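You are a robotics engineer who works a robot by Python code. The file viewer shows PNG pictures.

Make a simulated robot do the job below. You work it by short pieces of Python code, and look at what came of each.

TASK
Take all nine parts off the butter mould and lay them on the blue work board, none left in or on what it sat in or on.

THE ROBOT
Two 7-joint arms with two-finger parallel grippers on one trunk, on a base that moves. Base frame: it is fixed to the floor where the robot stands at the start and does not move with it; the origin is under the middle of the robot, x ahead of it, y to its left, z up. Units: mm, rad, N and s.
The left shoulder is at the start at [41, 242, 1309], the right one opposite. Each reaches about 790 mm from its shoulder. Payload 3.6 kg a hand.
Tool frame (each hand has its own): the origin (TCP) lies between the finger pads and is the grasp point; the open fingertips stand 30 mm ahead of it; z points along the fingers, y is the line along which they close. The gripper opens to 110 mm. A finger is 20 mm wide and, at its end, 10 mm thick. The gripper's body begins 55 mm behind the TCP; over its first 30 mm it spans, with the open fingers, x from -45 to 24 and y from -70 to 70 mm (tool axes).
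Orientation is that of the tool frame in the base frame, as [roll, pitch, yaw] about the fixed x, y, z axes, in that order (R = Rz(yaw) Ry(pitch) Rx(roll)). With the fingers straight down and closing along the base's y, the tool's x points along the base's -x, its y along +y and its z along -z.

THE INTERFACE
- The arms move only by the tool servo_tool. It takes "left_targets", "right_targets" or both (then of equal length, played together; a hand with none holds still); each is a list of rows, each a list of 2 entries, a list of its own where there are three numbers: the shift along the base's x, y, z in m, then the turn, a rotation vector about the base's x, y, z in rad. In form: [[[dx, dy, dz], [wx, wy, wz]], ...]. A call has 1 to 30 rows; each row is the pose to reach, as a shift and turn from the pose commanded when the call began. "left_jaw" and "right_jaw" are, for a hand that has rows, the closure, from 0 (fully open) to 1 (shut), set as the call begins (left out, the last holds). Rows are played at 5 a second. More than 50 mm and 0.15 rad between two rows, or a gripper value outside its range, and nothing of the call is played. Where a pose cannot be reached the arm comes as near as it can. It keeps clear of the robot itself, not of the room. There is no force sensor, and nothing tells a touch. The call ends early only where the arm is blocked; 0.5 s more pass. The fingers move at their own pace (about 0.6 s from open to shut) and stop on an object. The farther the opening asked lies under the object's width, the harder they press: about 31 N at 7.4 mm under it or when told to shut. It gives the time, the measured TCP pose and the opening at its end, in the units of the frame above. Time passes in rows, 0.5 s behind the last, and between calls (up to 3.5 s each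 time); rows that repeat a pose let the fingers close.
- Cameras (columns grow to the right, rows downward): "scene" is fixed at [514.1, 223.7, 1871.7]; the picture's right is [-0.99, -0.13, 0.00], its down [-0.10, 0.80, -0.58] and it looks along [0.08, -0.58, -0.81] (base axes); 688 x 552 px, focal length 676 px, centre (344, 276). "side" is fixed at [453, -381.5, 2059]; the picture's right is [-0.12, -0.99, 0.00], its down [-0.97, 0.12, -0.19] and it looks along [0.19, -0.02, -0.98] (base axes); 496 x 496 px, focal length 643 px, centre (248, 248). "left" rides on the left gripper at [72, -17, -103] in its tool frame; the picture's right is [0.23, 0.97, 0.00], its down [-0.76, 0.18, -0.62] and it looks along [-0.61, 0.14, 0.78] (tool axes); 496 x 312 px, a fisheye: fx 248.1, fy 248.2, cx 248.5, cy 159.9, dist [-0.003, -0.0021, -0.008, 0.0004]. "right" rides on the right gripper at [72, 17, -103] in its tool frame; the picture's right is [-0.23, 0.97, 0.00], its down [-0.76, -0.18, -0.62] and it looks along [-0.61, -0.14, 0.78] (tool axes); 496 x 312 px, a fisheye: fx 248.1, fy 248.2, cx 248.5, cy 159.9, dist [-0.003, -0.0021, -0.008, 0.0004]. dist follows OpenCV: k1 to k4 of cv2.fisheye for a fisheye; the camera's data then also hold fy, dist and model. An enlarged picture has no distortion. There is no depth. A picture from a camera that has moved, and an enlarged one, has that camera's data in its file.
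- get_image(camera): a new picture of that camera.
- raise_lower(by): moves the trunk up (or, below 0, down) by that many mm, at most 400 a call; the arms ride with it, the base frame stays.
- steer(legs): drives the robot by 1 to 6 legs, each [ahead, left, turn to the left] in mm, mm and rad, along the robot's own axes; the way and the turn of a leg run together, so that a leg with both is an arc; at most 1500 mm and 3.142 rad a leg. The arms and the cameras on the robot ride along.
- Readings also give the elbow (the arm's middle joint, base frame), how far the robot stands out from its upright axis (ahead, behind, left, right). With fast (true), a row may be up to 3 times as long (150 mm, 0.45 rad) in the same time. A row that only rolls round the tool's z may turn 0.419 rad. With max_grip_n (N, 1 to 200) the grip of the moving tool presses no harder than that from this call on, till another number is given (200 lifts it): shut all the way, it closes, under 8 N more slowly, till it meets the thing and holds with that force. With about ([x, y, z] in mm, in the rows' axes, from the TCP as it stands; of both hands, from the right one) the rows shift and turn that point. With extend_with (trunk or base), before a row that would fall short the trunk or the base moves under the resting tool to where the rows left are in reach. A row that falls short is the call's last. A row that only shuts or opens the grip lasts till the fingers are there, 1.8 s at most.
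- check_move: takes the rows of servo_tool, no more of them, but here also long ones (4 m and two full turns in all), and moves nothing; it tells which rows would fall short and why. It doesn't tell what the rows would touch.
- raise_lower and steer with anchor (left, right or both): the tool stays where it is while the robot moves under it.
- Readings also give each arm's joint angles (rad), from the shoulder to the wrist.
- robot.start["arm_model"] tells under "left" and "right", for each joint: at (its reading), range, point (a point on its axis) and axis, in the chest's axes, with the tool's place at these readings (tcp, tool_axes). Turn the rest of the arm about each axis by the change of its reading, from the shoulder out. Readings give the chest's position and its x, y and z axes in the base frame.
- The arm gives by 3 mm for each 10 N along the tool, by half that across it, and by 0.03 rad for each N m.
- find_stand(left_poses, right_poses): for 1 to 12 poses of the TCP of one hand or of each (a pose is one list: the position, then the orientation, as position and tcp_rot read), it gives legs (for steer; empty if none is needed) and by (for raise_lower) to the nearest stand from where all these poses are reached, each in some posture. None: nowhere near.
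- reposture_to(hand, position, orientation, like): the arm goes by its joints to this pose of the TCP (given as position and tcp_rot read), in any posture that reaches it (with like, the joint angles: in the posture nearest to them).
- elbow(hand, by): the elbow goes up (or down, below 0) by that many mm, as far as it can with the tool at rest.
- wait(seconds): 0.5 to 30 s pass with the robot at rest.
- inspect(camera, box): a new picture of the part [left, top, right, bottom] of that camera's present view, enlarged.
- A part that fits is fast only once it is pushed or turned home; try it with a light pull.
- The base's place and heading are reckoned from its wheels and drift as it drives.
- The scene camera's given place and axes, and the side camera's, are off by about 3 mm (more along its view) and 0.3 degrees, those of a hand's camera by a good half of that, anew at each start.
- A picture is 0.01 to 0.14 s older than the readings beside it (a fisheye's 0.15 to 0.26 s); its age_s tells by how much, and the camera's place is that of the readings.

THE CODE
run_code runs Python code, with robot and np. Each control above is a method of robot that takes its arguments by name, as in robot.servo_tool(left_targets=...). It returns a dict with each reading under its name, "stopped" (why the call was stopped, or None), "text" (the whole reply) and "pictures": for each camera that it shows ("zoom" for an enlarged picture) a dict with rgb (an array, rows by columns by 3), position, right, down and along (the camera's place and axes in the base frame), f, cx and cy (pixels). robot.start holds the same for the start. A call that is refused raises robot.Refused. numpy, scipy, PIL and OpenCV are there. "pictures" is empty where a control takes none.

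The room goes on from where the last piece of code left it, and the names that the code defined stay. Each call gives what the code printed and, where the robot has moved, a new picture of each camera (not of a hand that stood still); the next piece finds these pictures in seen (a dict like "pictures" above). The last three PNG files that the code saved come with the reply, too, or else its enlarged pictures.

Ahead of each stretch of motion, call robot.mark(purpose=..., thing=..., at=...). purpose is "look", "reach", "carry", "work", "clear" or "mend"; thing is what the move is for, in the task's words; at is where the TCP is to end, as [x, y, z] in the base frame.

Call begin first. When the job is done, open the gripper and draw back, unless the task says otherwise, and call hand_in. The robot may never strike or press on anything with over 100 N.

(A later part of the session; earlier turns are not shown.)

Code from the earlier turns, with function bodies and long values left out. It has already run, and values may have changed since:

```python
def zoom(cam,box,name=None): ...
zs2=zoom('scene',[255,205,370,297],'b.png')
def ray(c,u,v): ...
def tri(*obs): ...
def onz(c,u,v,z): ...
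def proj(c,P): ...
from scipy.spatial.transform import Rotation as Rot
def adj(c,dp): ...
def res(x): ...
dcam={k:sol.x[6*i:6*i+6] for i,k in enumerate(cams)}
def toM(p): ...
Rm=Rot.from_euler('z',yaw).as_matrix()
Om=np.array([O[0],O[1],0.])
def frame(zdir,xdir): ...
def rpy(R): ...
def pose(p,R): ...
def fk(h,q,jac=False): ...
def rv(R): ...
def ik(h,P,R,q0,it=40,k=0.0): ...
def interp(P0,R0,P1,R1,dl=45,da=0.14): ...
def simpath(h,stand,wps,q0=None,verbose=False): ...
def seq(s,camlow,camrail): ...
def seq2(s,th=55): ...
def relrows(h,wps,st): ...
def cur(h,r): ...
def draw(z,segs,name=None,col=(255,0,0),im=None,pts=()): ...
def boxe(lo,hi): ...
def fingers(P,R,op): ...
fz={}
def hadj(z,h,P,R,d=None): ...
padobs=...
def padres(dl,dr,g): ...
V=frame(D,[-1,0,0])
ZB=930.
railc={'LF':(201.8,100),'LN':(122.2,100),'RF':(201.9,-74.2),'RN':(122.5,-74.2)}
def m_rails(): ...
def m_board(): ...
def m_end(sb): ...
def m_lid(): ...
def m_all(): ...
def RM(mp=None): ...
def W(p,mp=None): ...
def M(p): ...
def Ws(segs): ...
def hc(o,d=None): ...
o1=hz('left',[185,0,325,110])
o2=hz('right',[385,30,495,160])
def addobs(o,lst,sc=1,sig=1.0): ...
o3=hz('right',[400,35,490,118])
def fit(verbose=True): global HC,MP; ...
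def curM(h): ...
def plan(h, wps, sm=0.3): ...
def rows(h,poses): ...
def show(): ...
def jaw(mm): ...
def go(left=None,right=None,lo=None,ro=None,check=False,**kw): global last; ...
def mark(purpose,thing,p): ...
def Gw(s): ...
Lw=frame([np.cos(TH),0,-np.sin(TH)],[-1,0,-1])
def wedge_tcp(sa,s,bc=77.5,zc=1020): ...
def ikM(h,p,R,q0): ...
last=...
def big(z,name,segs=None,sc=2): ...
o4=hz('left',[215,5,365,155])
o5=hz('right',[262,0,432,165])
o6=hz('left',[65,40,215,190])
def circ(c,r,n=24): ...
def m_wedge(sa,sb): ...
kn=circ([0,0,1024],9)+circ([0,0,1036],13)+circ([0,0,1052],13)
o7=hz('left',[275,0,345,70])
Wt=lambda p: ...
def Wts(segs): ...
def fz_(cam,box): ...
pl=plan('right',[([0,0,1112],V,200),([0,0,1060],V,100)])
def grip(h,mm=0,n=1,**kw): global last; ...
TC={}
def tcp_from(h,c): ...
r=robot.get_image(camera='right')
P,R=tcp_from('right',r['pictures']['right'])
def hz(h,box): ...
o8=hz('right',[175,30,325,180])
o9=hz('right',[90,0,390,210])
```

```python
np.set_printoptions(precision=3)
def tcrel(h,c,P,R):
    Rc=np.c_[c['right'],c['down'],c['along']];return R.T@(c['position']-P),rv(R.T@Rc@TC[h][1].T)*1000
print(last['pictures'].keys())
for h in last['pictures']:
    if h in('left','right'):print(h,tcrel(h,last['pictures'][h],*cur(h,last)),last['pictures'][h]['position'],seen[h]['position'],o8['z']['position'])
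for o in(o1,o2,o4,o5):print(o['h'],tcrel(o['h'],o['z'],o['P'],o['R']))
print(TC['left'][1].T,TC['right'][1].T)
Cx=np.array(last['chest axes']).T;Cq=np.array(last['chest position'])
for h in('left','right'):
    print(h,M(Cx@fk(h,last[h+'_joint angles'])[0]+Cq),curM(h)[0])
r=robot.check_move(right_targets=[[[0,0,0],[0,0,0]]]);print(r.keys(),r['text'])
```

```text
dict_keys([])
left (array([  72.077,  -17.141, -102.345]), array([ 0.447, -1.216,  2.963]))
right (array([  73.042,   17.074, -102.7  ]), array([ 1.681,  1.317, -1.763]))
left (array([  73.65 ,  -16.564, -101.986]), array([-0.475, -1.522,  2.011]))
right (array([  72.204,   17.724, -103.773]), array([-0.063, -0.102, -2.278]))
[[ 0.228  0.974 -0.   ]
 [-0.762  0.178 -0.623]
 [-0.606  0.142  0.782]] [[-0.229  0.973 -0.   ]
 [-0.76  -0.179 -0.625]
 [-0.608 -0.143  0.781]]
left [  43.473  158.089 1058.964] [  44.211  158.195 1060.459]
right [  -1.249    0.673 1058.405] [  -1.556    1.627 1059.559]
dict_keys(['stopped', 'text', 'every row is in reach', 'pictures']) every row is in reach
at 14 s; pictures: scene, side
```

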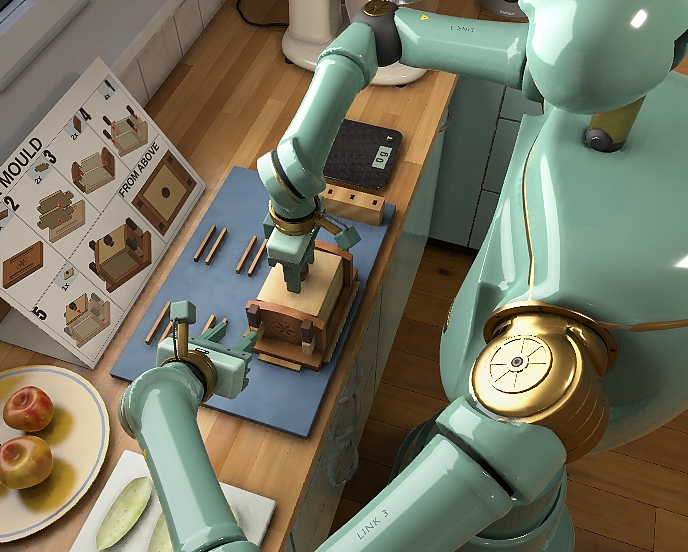

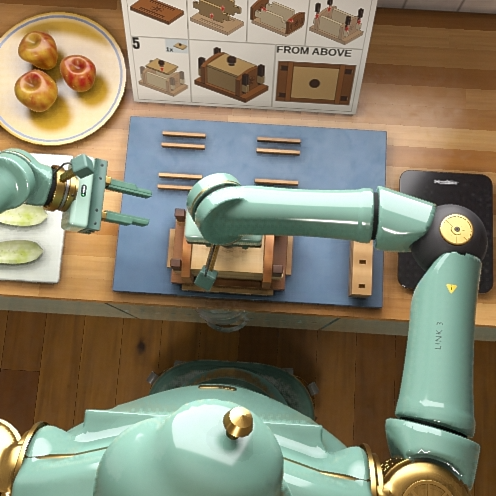

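```python
np.set_printoptions(precision=2)
def orth(A):
    U,_,Vt=np.linalg.svd(A);return U@Vt
Mi=np.diag([1,-1,1.])
Rl=orth(TC['left'][1]+Mi@TC['right'][1]@np.diag([-1,1,1.]))
TC={'left':(np.array([72.3,-17.3,-103.]),Rl),'right':(np.array([72.3,17.3,-103.]),Mi@Rl@np.diag([-1,1,1.]))}
for o in(o1,o2,o3,o4,o5,o6,o7,o8,o9):o['P'],o['R']=tcp_from(o['h'],o['z'])
PAD=[]
for h,i,sx,sy,u,v in padobs:
    P,R=tcp_from(h,fz[h,i]);PAD.append((dict(z=fz[h,i],h=h,P=P,R=R),sx,sy,110.1,u,v))
PAD+=[(o8,1,-1,48,224/2,605/2),(o8,-1,-1,48,281/2,755/2),(o8,1,1,48,701/2,503/2),(o4,1,1,36.4,384/2,764/2),(o4,-1,1,36.4,335/2,910/2)]
def padres(dl,dr,g):
    r=[]
    for o,sx,sy,op,u,v in PAD:
        c=hc(o,dl if o['h']=='left' else dr)
        r+=list((proj(c,o['P']+o['R']@[sx*(10+g[0]),sy*(op/2+g[1]),30+g[2]])-[u,v])/(o['z']['f']/600))
    for d in(dl,dr):r+=list(d[:3]/1.8)+list(d[3:]/0.003)
    return r+list(g/np.array([.5,1,.5]))
addobs(o9,[((-48.3,-59,1024),(243,462)),((-48.3,59,1024),(752,334)),((-61.6,-74,1017.6),(167,412)),((-61.6,-60,1017.6),(217,398)),((-61.6,60,1017.6),(748,252)),((-61.6,74,1017.6),(819,235)),((-61.6,60,948),(683,244)),((-62,99.5,948),(820,206)),((-62,-99.5,948),(202,377))],2,0.7)
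s=fit();print(s.fun[:26])
def nowW(h):return tcp_from(h,robot.get_image(camera=h)['pictures'][h])
NOW={}
def refresh():
    for h in('left','right'):NOW[h]=nowW(h)
def curM(h):
    P,R=NOW[h];return M(P),RM().T@R
def rows(h,poses):
    P,R=NOW[h]
    return [[[float(x) for x in (W(p)-P)/1000],[float(x) for x in rv(RM()@r@R.T)]] for p,r in poses]
def show():
    refresh()
    for h in('left','right'):
        p,r=curM(h);print(h,p.round(1),'(read',M(last[h+'_position']).round(1),') z',list(r[:,2].round(3)),'y',list(r[:,1].round(3)),'open',last[h+'_opening'],'q',np.array(last[h+'_joint angles']))
    print('t',last['time_s'],'stopped',last['stopped'],'chest',M(last['chest position']).round(1))
np.set_printoptions(legacy='1.25') if int(np.__version__[0])>=2 else None
show()
big(hc(o8),'a.png',Ws(kn)+fingers(o8['P'],o8['R'],48))
```

```text
MP [ 664.25 -377.41   -1.1 ] -0.1958 L [-0.96  1.62  0.25] [-1.04  2.4  -2.19] R [ 1.36  1.26 -1.91] [ 4.51  0.99 -1.96] [-0.27  1.16 -0.81] rms 1.0153985349108998
[ 0.26 -0.47  0.1   1.03 -0.56  0.59 -0.42  1.01  1.22 -0.31  0.18  1.48 -0.1  -0.51 -0.16 -1.59 -0.58 -0.08 -0.07  0.07  0.23  0.15  0.67  0.13  0.58 -3.22]
left [  42.4  157.5 1062.4] (read [  43.   158.9 1061.9] ) z [-0.006, -0.819, -0.574] y [-1.0, 0.008, 0.0] open 36.4 q [ 1.06  1.02 -1.28  1.82  2.38 -1.03  2.24]
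right [  -1.3    1.1 1061.7] (read [  -2.8    2.3 1061. ] ) z [0.003, -0.001, -1.0] y [-0.005, 1.0, -0.001] open 48.0 q [ 1.52  0.23 -1.64  1.8   2.02 -1.82  2.14]
t 13.7 stopped None chest [-359.9    0.6 1309.1]
at 14 s; pictures: a.png
```

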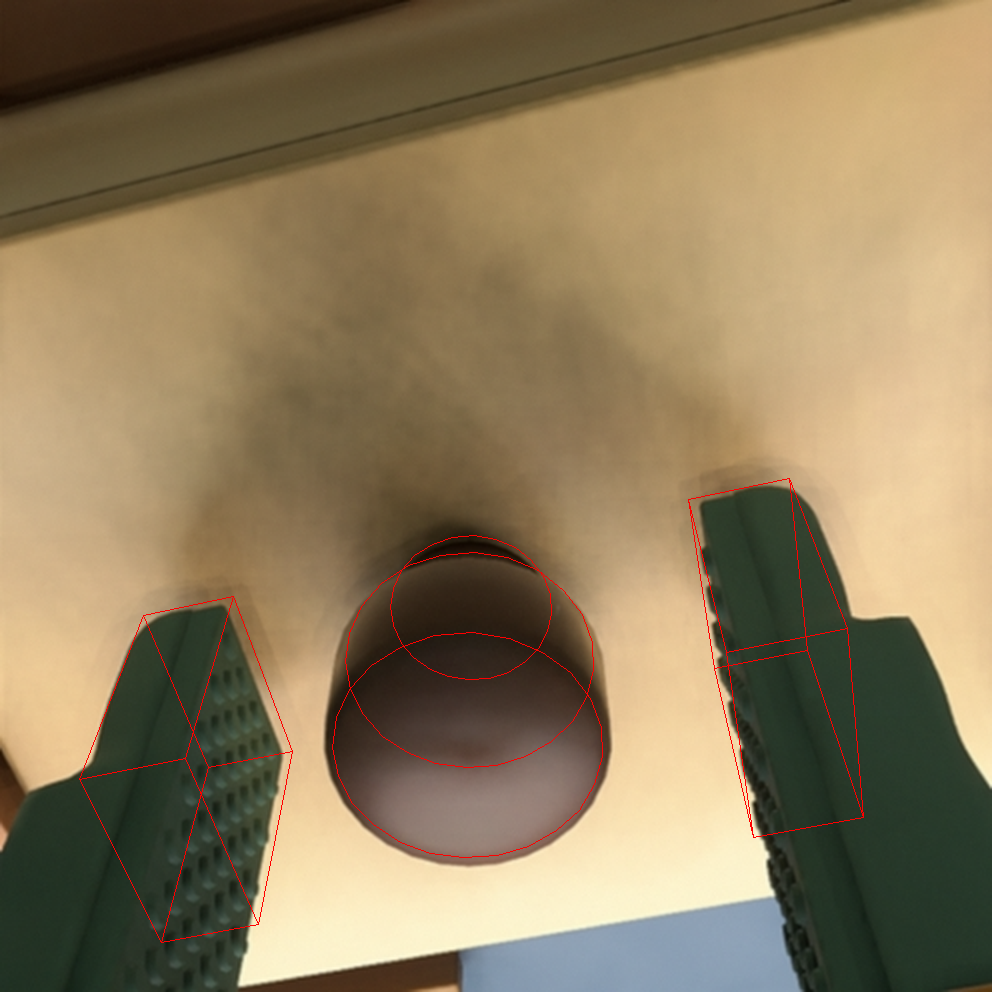

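```python
mark('reach','lid',[0,0,1060.5])
go(right=[(np.array([0,0,1060.5]),V)]*2,ro=0)
Plid=curM('right')[0]
mark('work','lid',[0,0,1105])
go(right=plan('right',[([0,0,1075],V,45),([0,0,1105],V,100)]))
z=fz_('scene',[235,215,365,345]);big(z,'a.png',sc=1)
o=hz('left',[215,0,365,150]);big(hc(o),'b.png',Ws(m_end(1)+m_wedge(1,1)+m_wedge(-1,1)),sc=1)
```

```text
2 rows
left [  42.3  157.4 1062.4] (read [  42.9  158.9 1061.9] ) z [-0.007, -0.819, -0.574] y [-1.0, 0.008, 0.0] open 36.4 q [ 1.06  1.02 -1.28  1.82  2.38 -1.03  2.24]
right [  -0.5    1.6 1061.1] (read [  -0.4   -1.1 1060.8] ) z [0.0, 0.001, -1.0] y [0.001, 1.0, 0.001] open 26.7 q [ 1.52  0.24 -1.64  1.79  2.02 -1.81  2.13]
t 14.8 stopped None chest [-360.     0.6 1309.1]
5 rows
left [  42.6  157.4 1062.2] (read [  43.2  158.9 1061.7] ) z [-0.007, -0.819, -0.573] y [-1.0, 0.008, 0.0] open 36.4 q [ 1.06  1.02 -1.28  1.82  2.38 -1.02  2.24]
right [   2.2   -1.5 1104.4] (read [   0.2   -2.6 1104.1] ) z [0.002, 0.0, -1.0] y [-0.0, 1.0, 0.0] open 26.7 q [ 1.61  0.25 -1.6   1.81  2.13 -1.87  2.16]
t 16.0 stopped None chest [-360.     1.1 1313. ]
at 16 s; pictures: scene, right, side, a.png, b.png
```

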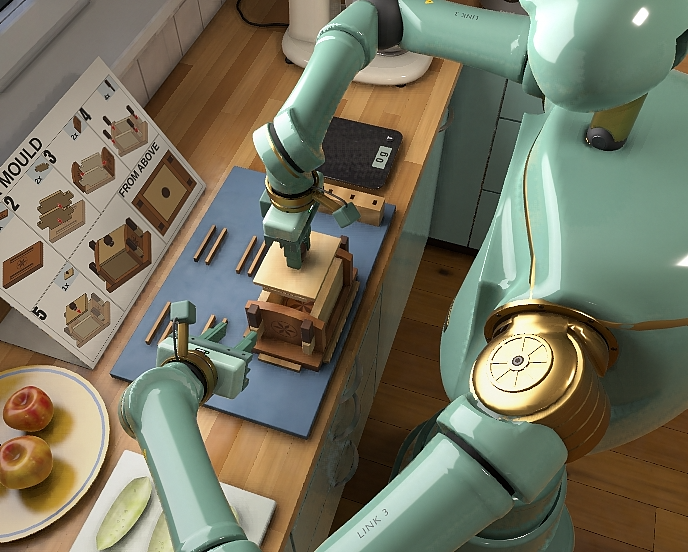

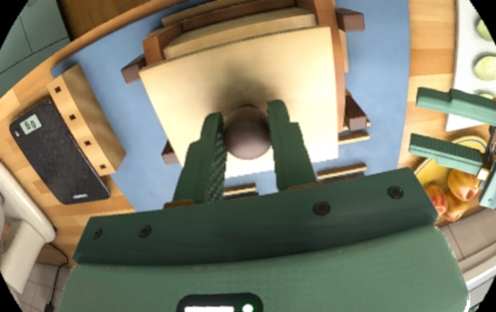

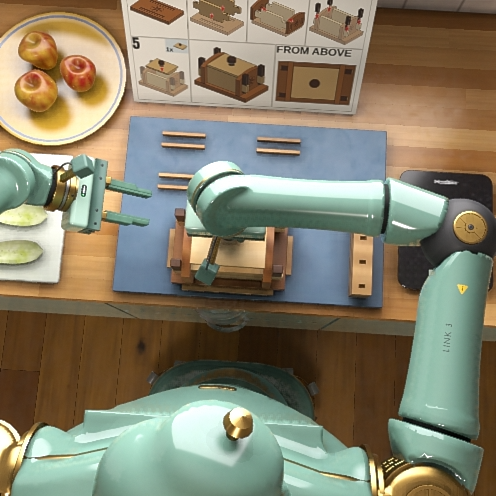

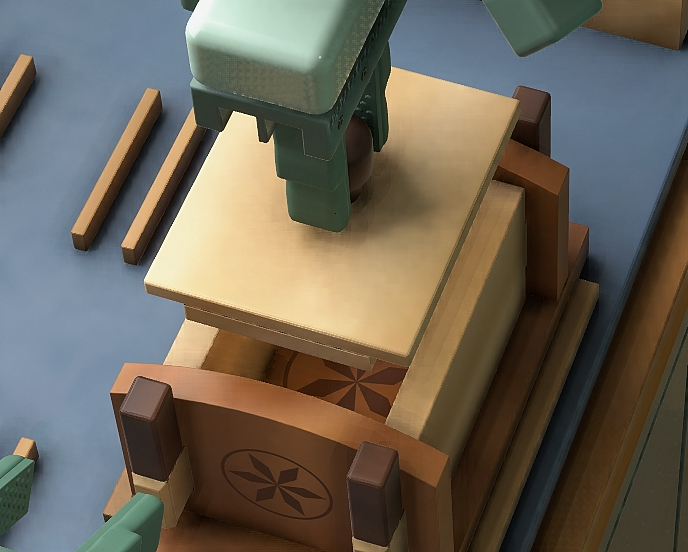

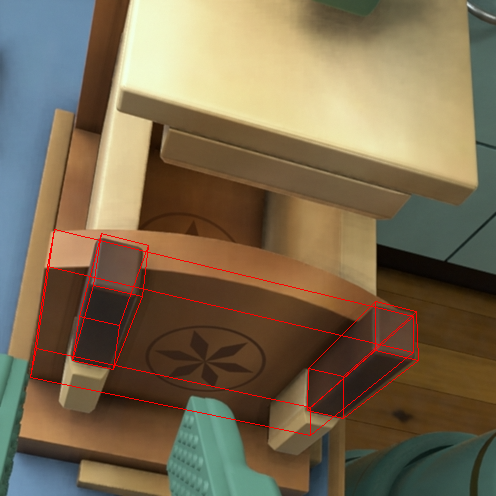

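```python
def toR(c):
    # fixed camera, re-expressed in the robot's reckoned frame by way of the mould frame
    c=dict(c);A=RM()@Rm.T;c['position']=W(Rm.T@(np.array(c['position'])-Om))
    for k in('right','down','along'):c[k]=A@np.array(c[k])
    return c
zS=toR(z);cl=hc(o)
for n,a_,b_ in[('plate top far',(145,284),(120,88)),('plate top near',(408,357),(477,187)),('plate bot far',(146,292),(117,108)),('plug bot far',(186,319),(161,159)),('plug bot near',(371,371),(390,219)),('side N top',(493,180),None)]:
    if b_:
        p,e=tri((zS,*a_),(cl,*b_));print(n,M(p).round(1),round(e,1))
def onplane(c,u,v,ax,val):
    o_,d=ray(c,u,v);o_=M(o_);d=RM().T@d;return o_+d*(val-o_[ax])/d[ax]
print([onplane(cl,u,v,1,57.3).round(1) for u,v in[(120,88),(117,108),(477,187),(459,205),(161,159),(390,219)]])
print([onplane(cl,u,v,0,34).round(1) for u,v in[(161,159)]],[onplane(cl,u,v,0,-34).round(1) for u,v in[(390,219)]])
print('side',[onplane(zS,u,v,2,1018).round(1) for u,v in[(493,180),(524,188),(388,423),(422,428),(187,320),(219,331)]])
print('tenon',[onplane(cl,u,v,0,-35).round(1) for u,v in[(309,370),(269,446)]])
```

```text
plate top far [  51.2   55.2 1064. ] 0.3
plate top near [ -45.9   56.  1065.4] 0.0
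plate bot far [  51.    55.5 1059.2] 0.0
plug bot far [  36.8   56.  1049.1] 0.5
plug bot near [ -31.6   55.7 1049. ] 0.3
[array([  51.5,   57.3, 1066. ]), array([  51.1,   57.3, 1060.7]), array([ -44.9,   57.3, 1066.5]), array([ -44.8,   57.3, 1060.1]), array([  36.6,   57.3, 1049.7]), array([ -30.9,   57.3, 1050.1])]
[array([  34. ,   40.1, 1034.1])] [array([ -34. ,   52.3, 1045.6])]
side [array([ -36.2,  -58.6, 1018. ]), array([ -48.4,  -58.7, 1018. ]), array([ -36.2,   55.1, 1018. ]), array([ -48.3,   53.3, 1018. ]), array([  47.9,   36.8, 1018. ]), array([  35.1,   37.6, 1018. ])]
tenon [array([-35. ,  75.2, 996.9]), array([-35. ,  91.9, 965.9])]
at 16 s; pictures: none, as the robot has not moved
```

```python
CMD={'right':(W([0.8,-1.6,1104.3]),RM()@V),'left':(W([42.5,157.9,1062.2]),RM()@Gw(1))}
def curM(h):
    P,R=CMD[h];return M(P),RM().T@R
def rows(h,poses):
    P,R=CMD[h]
    return [[[float(x) for x in (W(p)-P)/1000],[float(x) for x in rv(RM()@r@R.T)]] for p,r in poses]
ERR={'left':[],'right':[]}
def show(hs=('left','right')):
    refresh()
    for h in hs:
        p,r=curM(h);Pr,Rr=cur(h,last);Pc,Rc=NOW[h];e1=M(Pr)-p;e2=M(Pc)-p;ERR[h].append((e1+e2)/2)
        print(h,'cmd',p.round(1),'read-cmd',e1.round(1),'cam-cmd',e2.round(1),'rot err mrad',(RM().T@(rv(Rr@CMD[h][1].T)+rv(Rc@CMD[h][1].T))*500).round(),'open',last[h+'_opening'],'q',np.array(last[h+'_joint angles']))
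    print('t',last['time_s'],'stopped',last['stopped'],'chest',M(last['chest position']).round(1))
def go(left=None,right=None,lo=None,ro=None,check=False,**kw):
    global last
    n=max(len(x) for x in(left,right) if x);a={}
    for h,x,o in(('left',left,lo),('right',right,ro)):
        if x:
            a[h+'_targets']=rows(h,x+[x[-1]]*(n-len(x)))
            if o is not None and not check:a[h+'_jaw']=jaw(o)
    if check:print(n,'rows:',robot.check_move(**a)['text'].split('\n')[0]);return
    last=robot.servo_tool(**a,**kw);print(n,'rows')
    for h,x in(('left',left),('right',right)):
        if x:CMD[h]=(W(x[-1][0]),RM()@x[-1][1])
    show([h for h,x in(('left',left),('right',right)) if x])
    if last['stopped']:
        print(last['text']);raise RuntimeError('stopped')
def hold(h,n=1):return [curM(h)]*n
pl=plan('right',[([112,-135,1105],V,210),([172,-207,1030],V,200),([172,-207,992],V,120),([172,-207,982.2],V,30)])
mark('carry','lid',[172,-207,982.2]);go(right=pl)
z=fz_('scene',[205,140,335,270]);big(z,'a.png',Wts(boxe([172-48.3,-207-59,940],[172+48.3,-207+59,946])),sc=1)
```

```text
13 rows
right cmd [ 172.  -207.   982.2] read-cmd [-1.3 -1.5  1. ] cam-cmd [ 0.  -0.8  2.5] rot err mrad [ 1. -4. -0.] open 26.7 q [ 1.3   0.5  -1.44  1.19  1.84 -1.73  1.22]
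t 18.8 stopped None chest [-360.7   -0.1 1309.6]
at 19 s; pictures: scene, right, side, a.png
```

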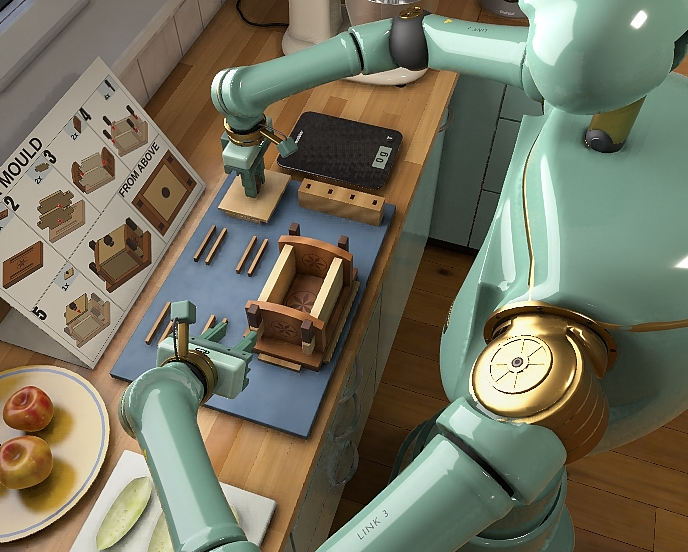

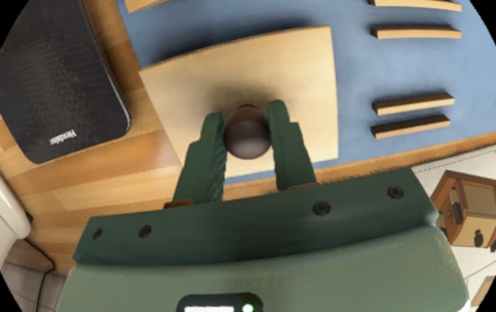

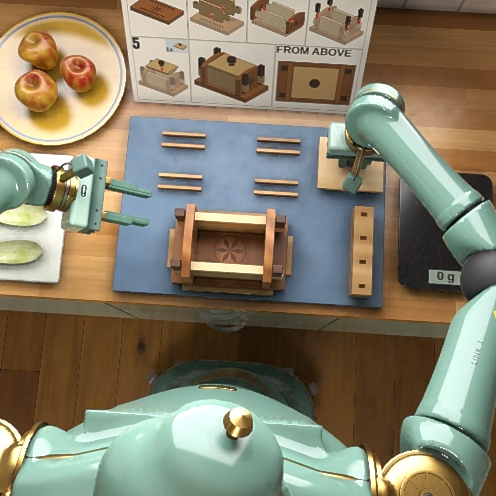

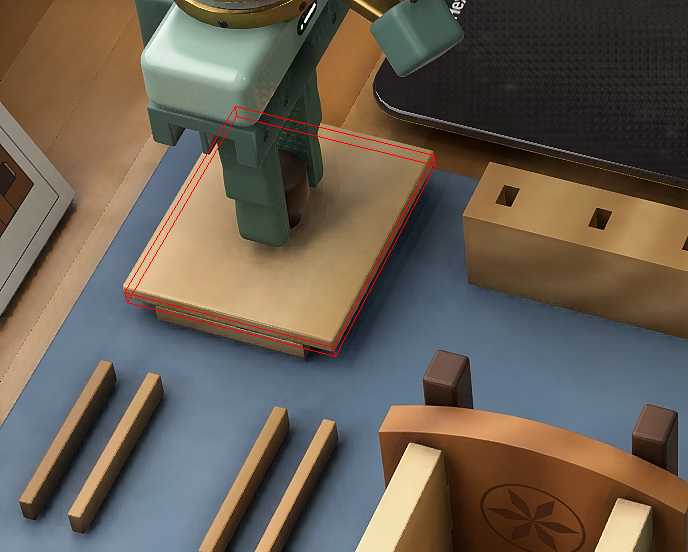

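```python
mark('clear','lid',[172,-207,1030])
go(right=hold('right'),ro=38)
preR=wedge_tcp(1,-1)-Gw(-1)[:,2]*45
pr=plan('right',[([172,-207,1030],V,120),([120,-190,1068],Rot.from_rotvec(rv(Gw(-1)@V.T)*.55).as_matrix()@V,200),(preR,Gw(-1),160)])
pl=plan('left',[('hold',2.2),(wedge_tcp(1,1)-Gw(1)[:,2]*8,Gw(1),90),(wedge_tcp(1,1),Gw(1),30)])
print(len(pr),len(pl))
mark('reach','wedges',wedge_tcp(1,1));go(left=pl,right=pr)
def hview(h,box,name,segs,op=None,sc=2):
    o=hz(h,box);big(hc(o),name,Ws(segs)+fingers(o['P'],o['R'],op or last[h+'_opening']),sc=sc);return o
oa=hview('left',[175,40,325,190],'a.png',m_end(1)+m_wedge(1,1))
ob=hview('right',[130,10,300,180],'b.png',m_end(-1)+m_wedge(1,-1)+m_wedge(-1,-1))
z=fz_('side',[130,180,213,263]);big(z,'c.png',sc=1)
```

```text
1 rows
right cmd [ 172.  -207.   982.2] read-cmd [-1.7  0.3 -0.8] cam-cmd [-2.2  0.3 -0.9] rot err mrad [ 1. -3. -1.] open 37.6 q [ 1.3   0.5  -1.44  1.19  1.83 -1.72  1.22]
t 19.6 stopped None chest [-360.5    0.2 1309.4]
17 17
17 rows
left cmd [  41.7  107.8 1029. ] read-cmd [ 0.4 -0.7 -0.7] cam-cmd [-0.2  0.7  0. ] rot err mrad [-1.  2. -7.] open 36.4 q [ 1.03  0.89 -1.33  1.8   2.23 -0.91  2.28]
right cmd [  41.7 -144.7 1054.8] read-cmd [-0.1 -0.2 -0.2] cam-cmd [-0.3  0.4  0.1] rot err mrad [-1. -1. -1.] open 37.6 q [ 1.08  1.   -1.32  1.83  2.35 -0.97  2.25]
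t 23.5 stopped None chest [-360.3    0.  1309.4]
at 23 s; pictures: scene, right, left, side, a.png, b.png, c.png
```

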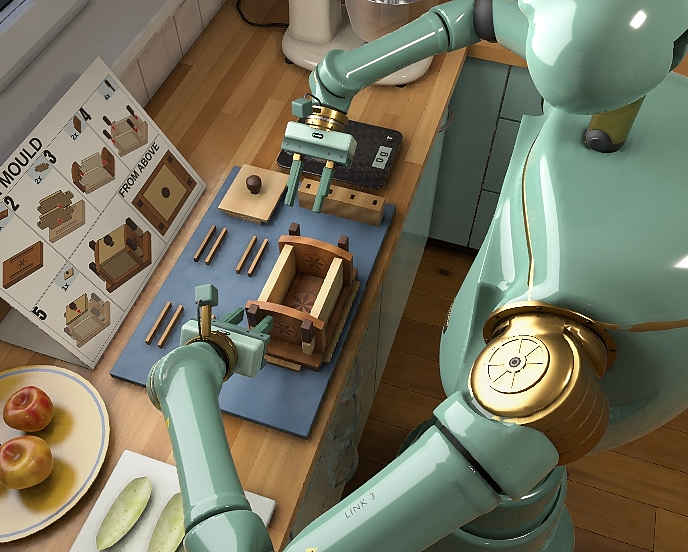

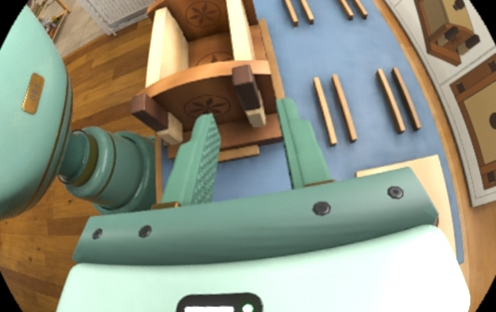

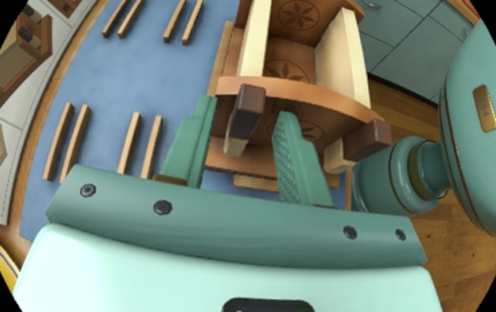

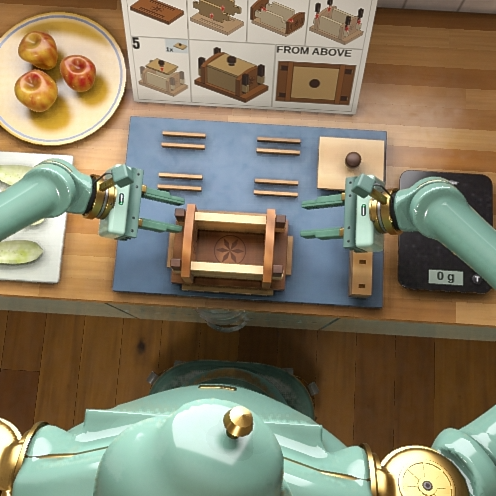

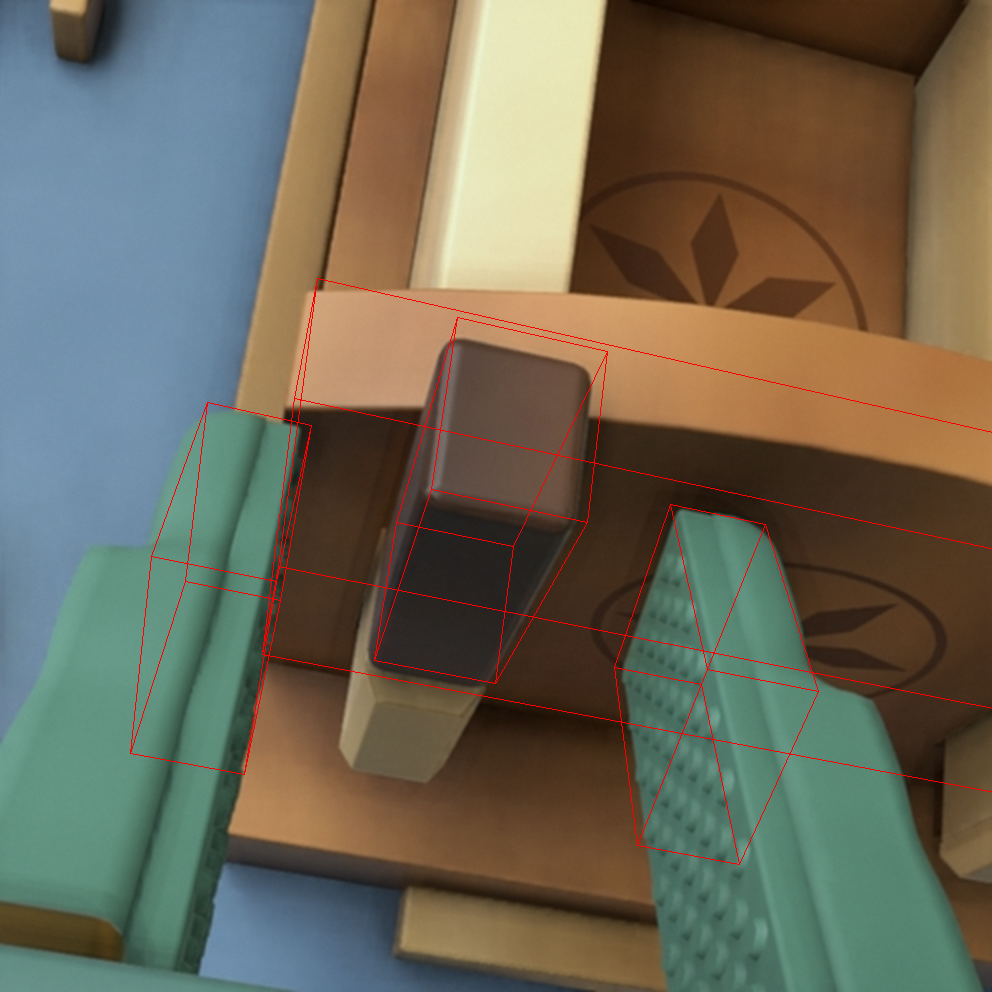

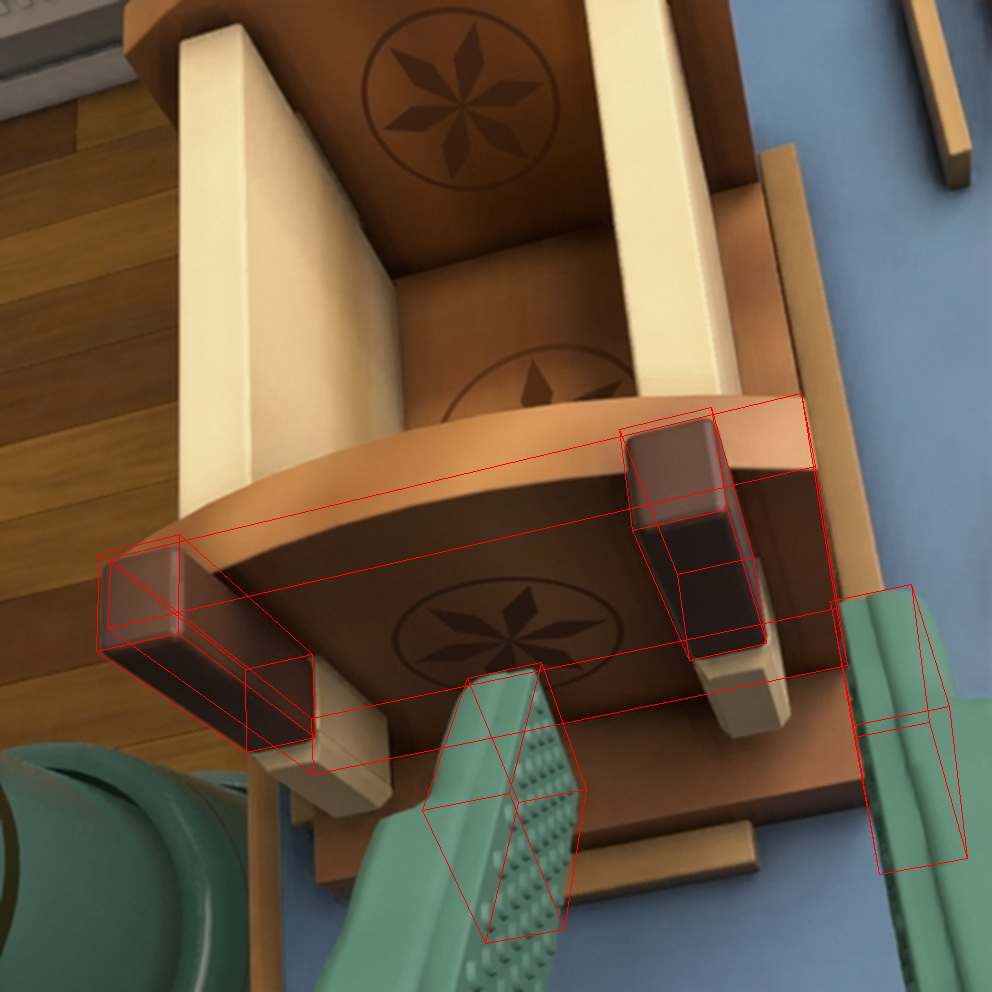

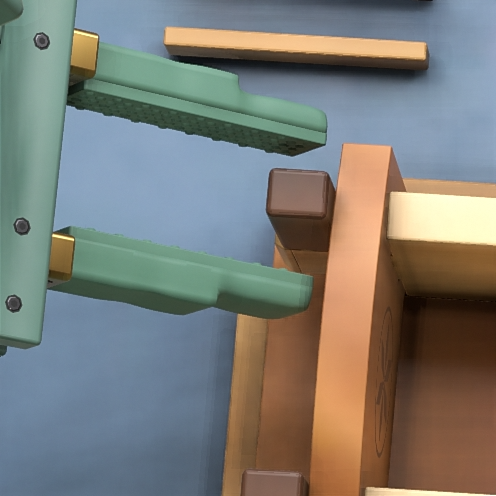

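```python
gL=wedge_tcp(1,1)+[0.5,0,0];gR=wedge_tcp(1,-1)
mark('reach','wedges',gR)
go(left=[(gL,Gw(1))],right=plan('right',[(gR-Gw(-1)[:,2]*8,Gw(-1),90),(gR,Gw(-1),30)]),lo=0)
mark('work','far left wedge',gL+[0,0,20])
go(left=plan('left',[(gL+[0,0,20],Gw(1),25)]))
z=fz_('scene',[215,275,330,385]);big(z,'c.png',Wts(m_end(1)+boxe([-62,-99.5,ZB],[62,99.5,948])),sc=1)
oa=hview('left',[175,40,325,190],'a.png',m_end(1)+m_wedge(1,1))
ob=hview('right',[170,40,320,190],'b.png',m_end(-1)+m_wedge(1,-1))
```

```text
5 rows
left cmd [  42.2  107.8 1029. ] read-cmd [ 0.3 -0.7 -1.1] cam-cmd [-0.2  0.6 -0.3] rot err mrad [-1.  2. -6.] open 12.9 q [ 1.03  0.89 -1.33  1.8   2.23 -0.91  2.28]
right cmd [  41.7 -107.8 1029. ] read-cmd [-1.3  0.7 -1.1] cam-cmd [-1.1  0.9  0.2] rot err mrad [-2. -2.  3.] open 37.6 q [ 1.05  0.9  -1.36  1.8   2.23 -0.89  2.27]
t 24.9 stopped None chest [-360.4   -0.  1309.4]
6 rows
left cmd [  42.2  107.8 1049. ] read-cmd [ 1.1  1.5 -0.3] cam-cmd [ 0.4  0.8 -0.6] rot err mrad [-1.  2. -5.] open 12.9 q [ 1.07  0.91 -1.33  1.83  2.24 -0.93  2.33]
t 26.5 stopped None chest [-360.3   -0.1 1309.4]
at 26 s; pictures: scene, right, left, side, c.png, a.png, b.png
```

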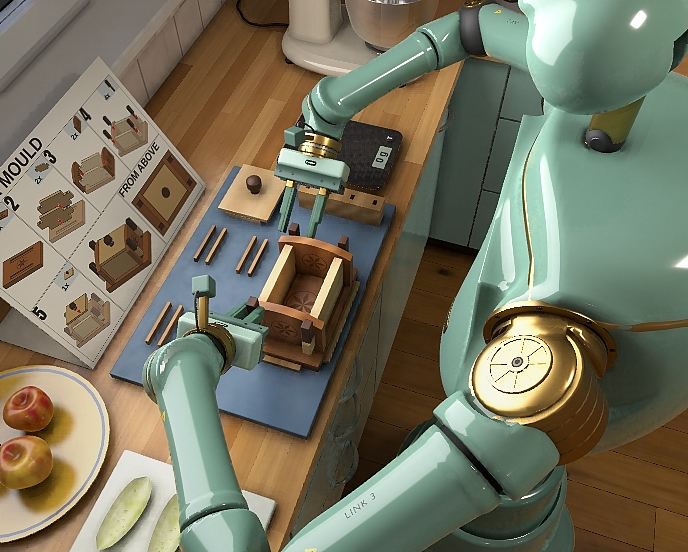

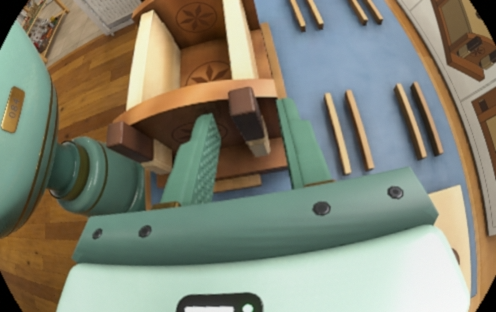

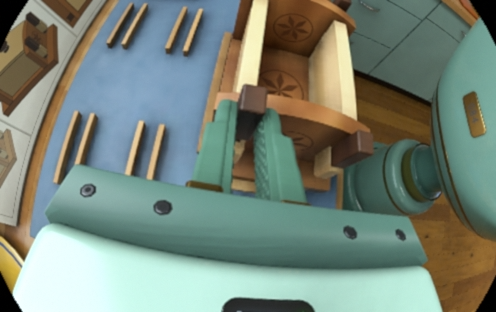

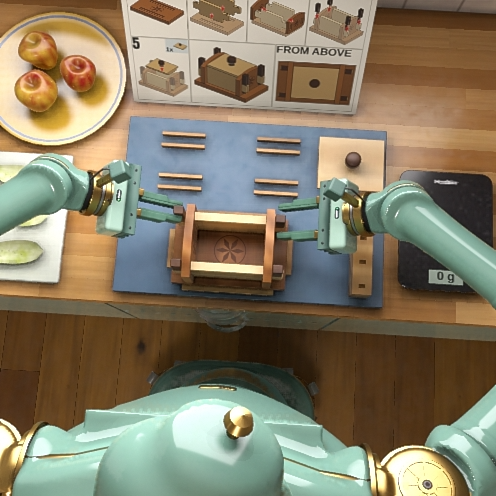

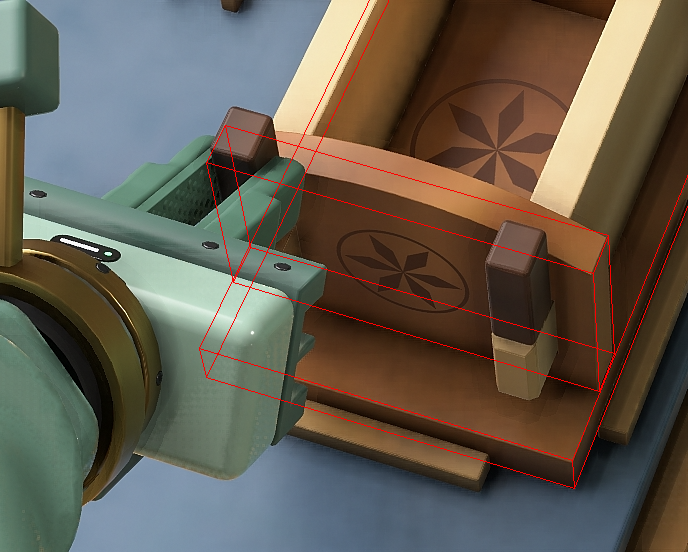

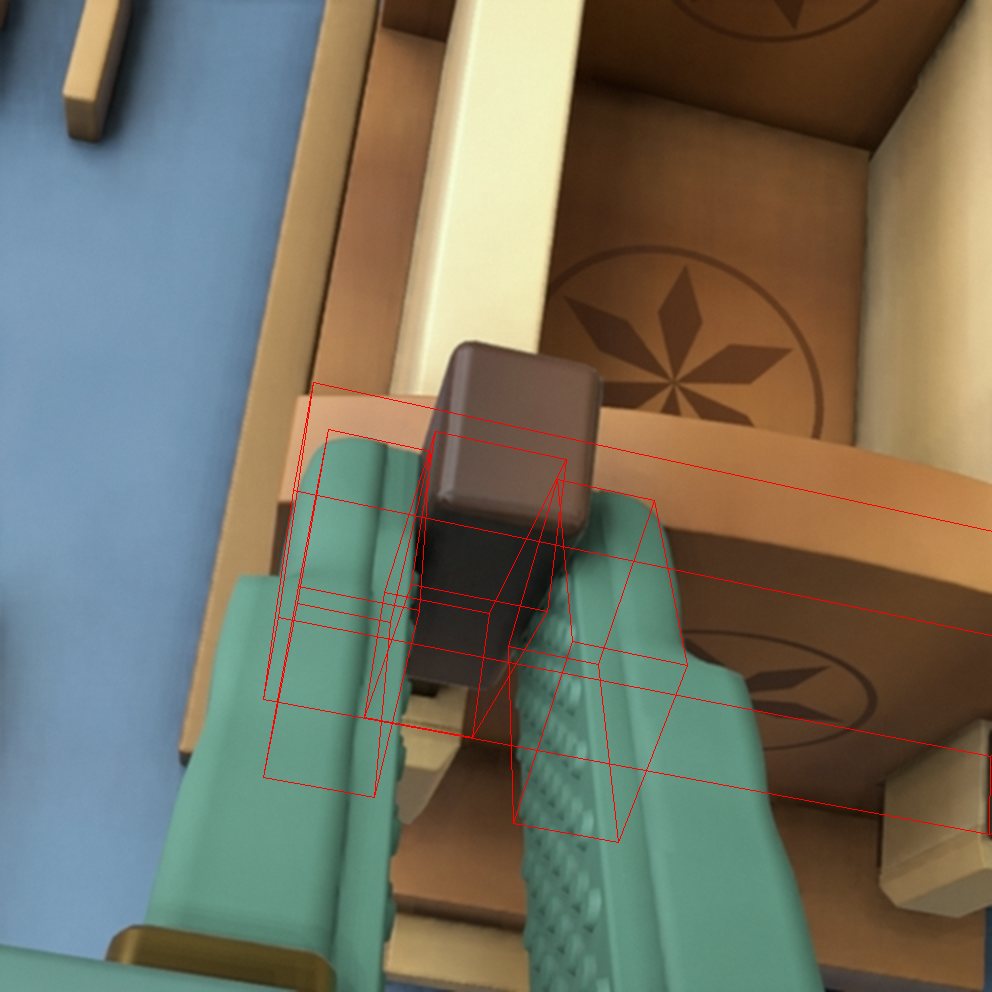

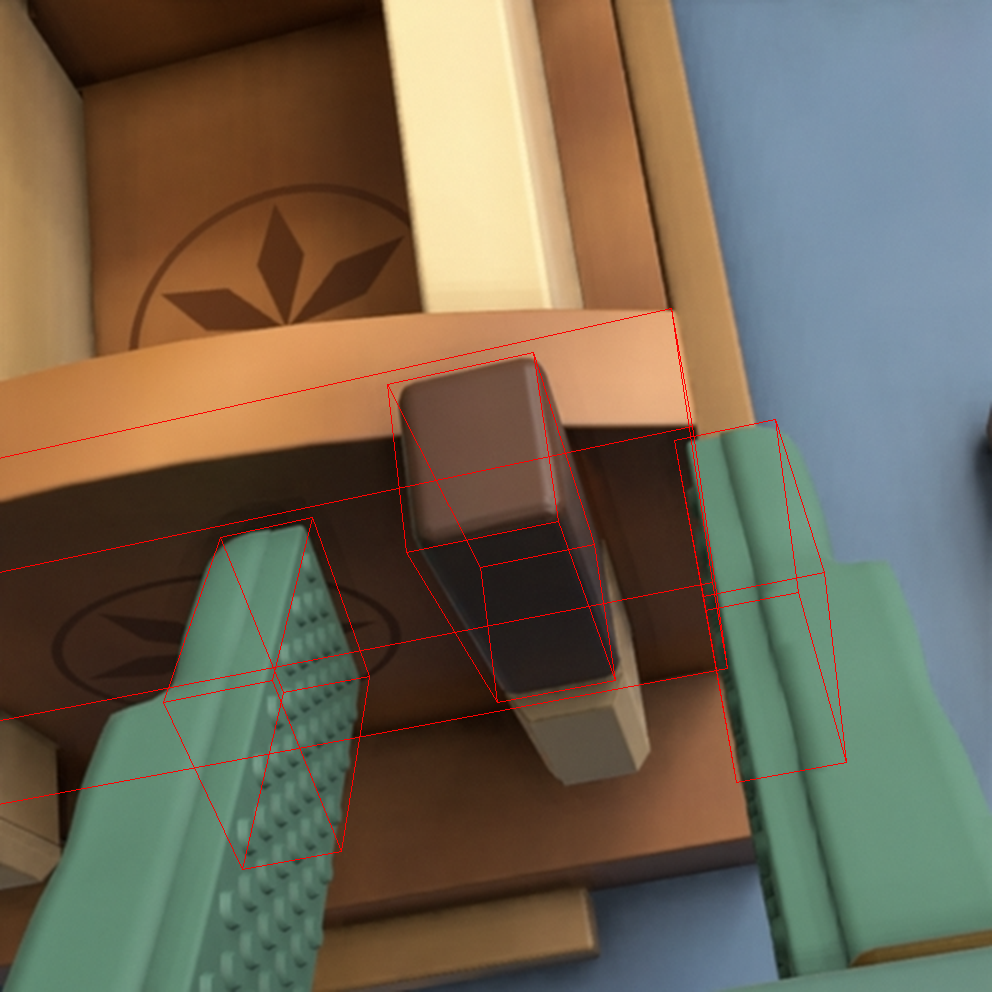

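```python
gR=wedge_tcp(1,-1)+[1.1,0,0]
mark('work','far wedges',gR+[0,0,58])
go(right=[(gR,Gw(-1))]*2,ro=0)
go(left=plan('left',[('hold',0.7),(gL+[0,0,58],Gw(1),55)]),right=plan('right',[(gR+[0,0,15],Gw(-1),28),(gR+[0,0,58],Gw(-1),55)]))
z=fz_('scene',[215,195,375,355]);big(z,'c.png',sc=1)
oa=hview('left',[175,40,325,190],'a.png',[],sc=1)
ob=hview('right',[170,40,320,190],'b.png',[],sc=1)
```

```text
2 rows
right cmd [  42.8 -107.8 1029. ] read-cmd [-0.3  0.   0.1] cam-cmd [-0.2  0.5  0.3] rot err mrad [-2. -0.  0.] open 13.0 q [ 1.05  0.9  -1.36  1.8   2.24 -0.89  2.27]
t 26.9 stopped None chest [-360.5   -0.1 1309.4]
9 rows
left cmd [  42.2  107.8 1087. ] read-cmd [ 0.3  1.6 -0.4] cam-cmd [ 0.1  0.2 -0.4] rot err mrad [-1.  2. -6.] open 12.9 q [ 1.15  0.93 -1.32  1.89  2.26 -0.97  2.43]
right cmd [  42.8 -107.8 1087. ] read-cmd [ 0.6  0.9 -0.7] cam-cmd [ 0.3  1.6 -0.6] rot err mrad [-1. -1.  2.] open 13.0 q [ 1.17  0.94 -1.35  1.89  2.26 -0.95  2.42]
t 29.0 stopped None chest [-360.3    0.  1309.4]
at 29 s; pictures: scene, right, left, side, c.png, a.png, b.png
```

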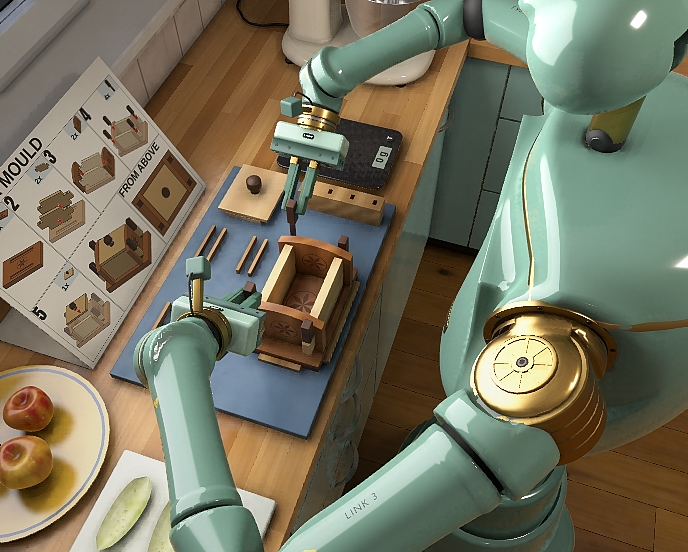

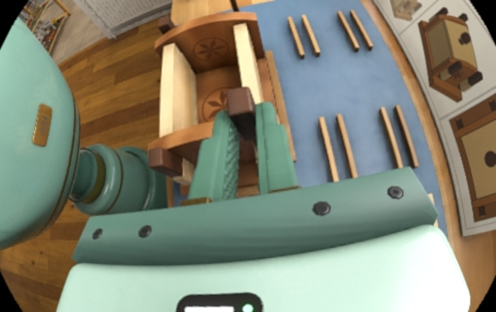

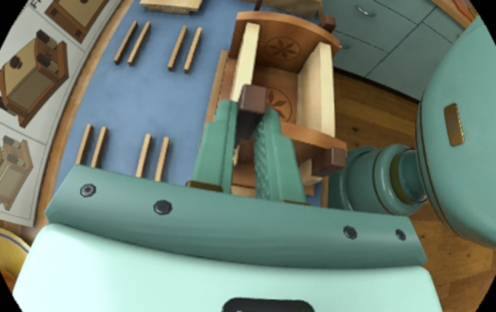

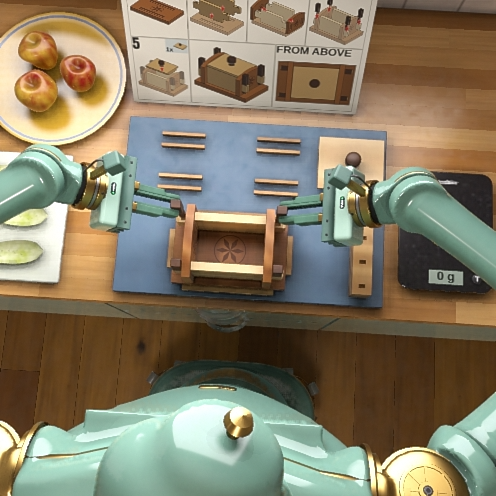

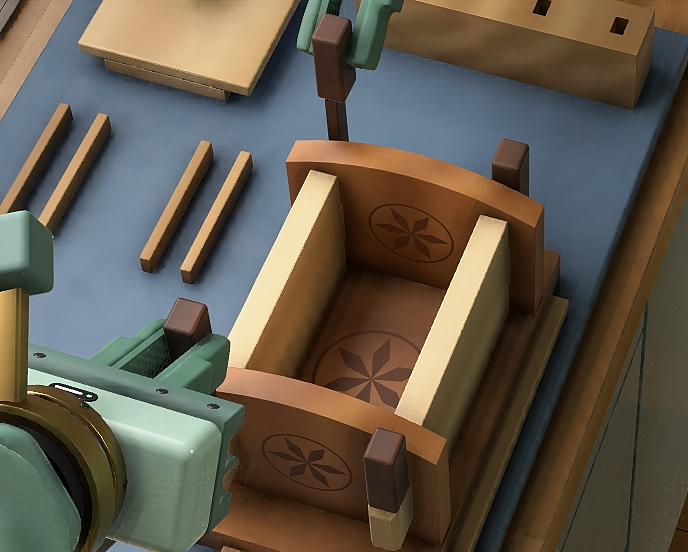

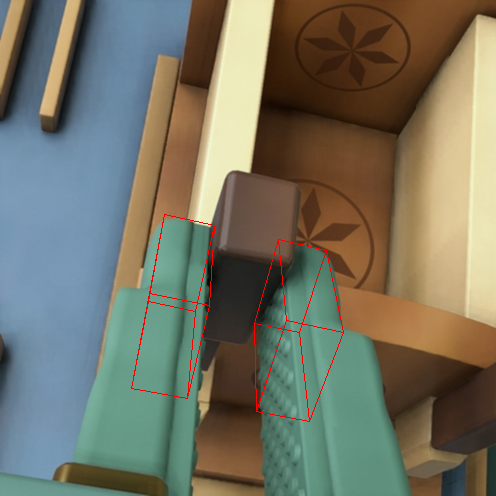

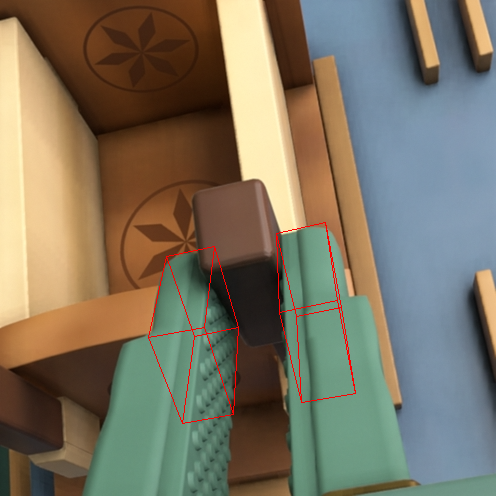

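```python
def boxpts(lo,hi,st=6):
    ax=[np.linspace(l,h_,max(2,int(np.ceil((h_-l)/st))+1)) for l,h_ in zip(lo,hi)];g=np.array(np.meshgrid(*ax)).reshape(3,-1).T
    return g[((g==np.array(lo))|(g==np.array(hi))).any(1)]
def handpts(h,op):
    s=1 if h=='right' else -1;d={}
    d['finger']=np.vstack([boxpts([-10,op/2,5],[10,op/2+11,30],4),boxpts([-10,-op/2-11,5],[10,-op/2,30],4),boxpts([-13,op/2,-55],[13,op/2+20,5]),boxpts([-13,-op/2-20,-55],[13,-op/2,5])])
    d['body']=np.vstack([boxpts([-45,-70,-85],[24,70,-55],8),boxpts([-48,-70,-135],[30,70,-85],10),boxpts([-48,-48,-235],[48,48,-135],12)])
    d['cam']=boxpts([52,s*17-22,-135],[100,s*17+22,-85],10);return d
OBST={'counter':([-100,-700,800],[500,700,920]),'board':([-82,-272,900],[246,204,930]),'base':([-72,-110,930],[72,110,948]),'rack':([-69,-248,930],[88,-212,970]),'scale':([-55,-460,918],[168,-292,942]),
'lid':([122,-268,930],[222,-147,946]),'knob':([158,-222,946],[186,-193,978]),'cuc':([-70,285,918],[160,450,965]),'apples':([170,235,918],[420,490,1010]),'sheet':([258,-240,918],[420,230,1180]),
'endL':([-62,60,948],[62,74,1030]),'endR':([-62,-74,948],[62,-60,1030]),'sideF':([35,-60,948],[49,60,1018]),'sideN':([-49,-60,948],[-35,60,1018]),'tenF':([35,-96,966],[49,96,997]),'tenN':([-49,-96,966],[-35,96,997]),
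'wNL':([-49,74,997],[-35,92,1037]),'wNR':([-49,-92,997],[-35,-74,1037])}
for k,(a_,b_) in railc.items():
    OBST['r'+k+'1']=([a_+8,b_-40,930],[a_+14,b_+40,942]);OBST['r'+k+'2']=([a_-14,b_-40,930],[a_-8,b_+40,942])
def clear(h,poses,op,load=None,skip=(),thr=15):
    d=handpts(h,op);best={}
    if load is not None:d['load']=load
    seq_=[curM(h)]+poses;pp=[]
    for (p0,r0),(p1,r1) in zip(seq_[:-1],seq_[1:]):pp+=interp(p0,r0,p1,r1,10,0.05)
    for i,(p,r) in enumerate(pp):
        for n,pts in d.items():
            X=pts@r.T+p
            for k,(lo,hi) in OBST.items():
                if k in skip:continue
                q=np.maximum(np.array(lo)-X,X-np.array(hi));dist=(np.linalg.norm(np.maximum(q,0),axis=1)+np.minimum(q.max(1),0)).min()
                if dist<best.get((n,k),(thr,))[0]:best[n,k]=(round(dist,1),round(i/max(1,len(pp)-1),2))
    print(h,'close:',best)
def wedgepts(s):
    X=np.vstack([boxpts([41.7-7,s*83-8.5,997],[41.7+7,s*83+8.5,1037],4),boxpts([41.7-4,s*81-6,950],[41.7+4,s*81+6,997],4)])
    return (X-wedge_tcp(1,s))@Gw(s)
def mid(R0,R1,t):return Rot.from_rotvec(rv(R1@R0.T)*t).as_matrix()@R0
def laypath(h,s,b,zend):
    p,r=curM(h)
    return plan(h,[([p[0]*.6-61*.4,s*(b-10),1075],mid(r,Lw,.35),150,0.72),([-55,s*b,1015],mid(r,Lw,.85),150,0.72),([-61,s*b,985],Lw,150,0.72),([-61,s*b,zend],Lw,60)])
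pl=laypath('left',1,176,972);pr=laypath('right',-1,174,972)
clear('left',pl,13,wedgepts(1));clear('right',pr,13,wedgepts(-1));go(left=pl,right=pr,check=True)
```

```text
left close: {('load', 'endL'): (6.4, 0.0), ('load', 'tenF'): (5.5, 0.06), ('load', 'board'): (8.7, 1.0), ('finger', 'board'): (11.7, 1.0)}
right close: {('load', 'endR'): (6.3, 0.0), ('load', 'tenF'): (5.4, 0.06), ('finger', 'rack'): (11.5, 0.98), ('load', 'board'): (8.7, 1.0), ('finger', 'board'): (11.7, 1.0), ('body', 'wNR'): (14.9, 1.0)}
18 rows: every row is in reach
at 29 s; pictures: scene, side
```

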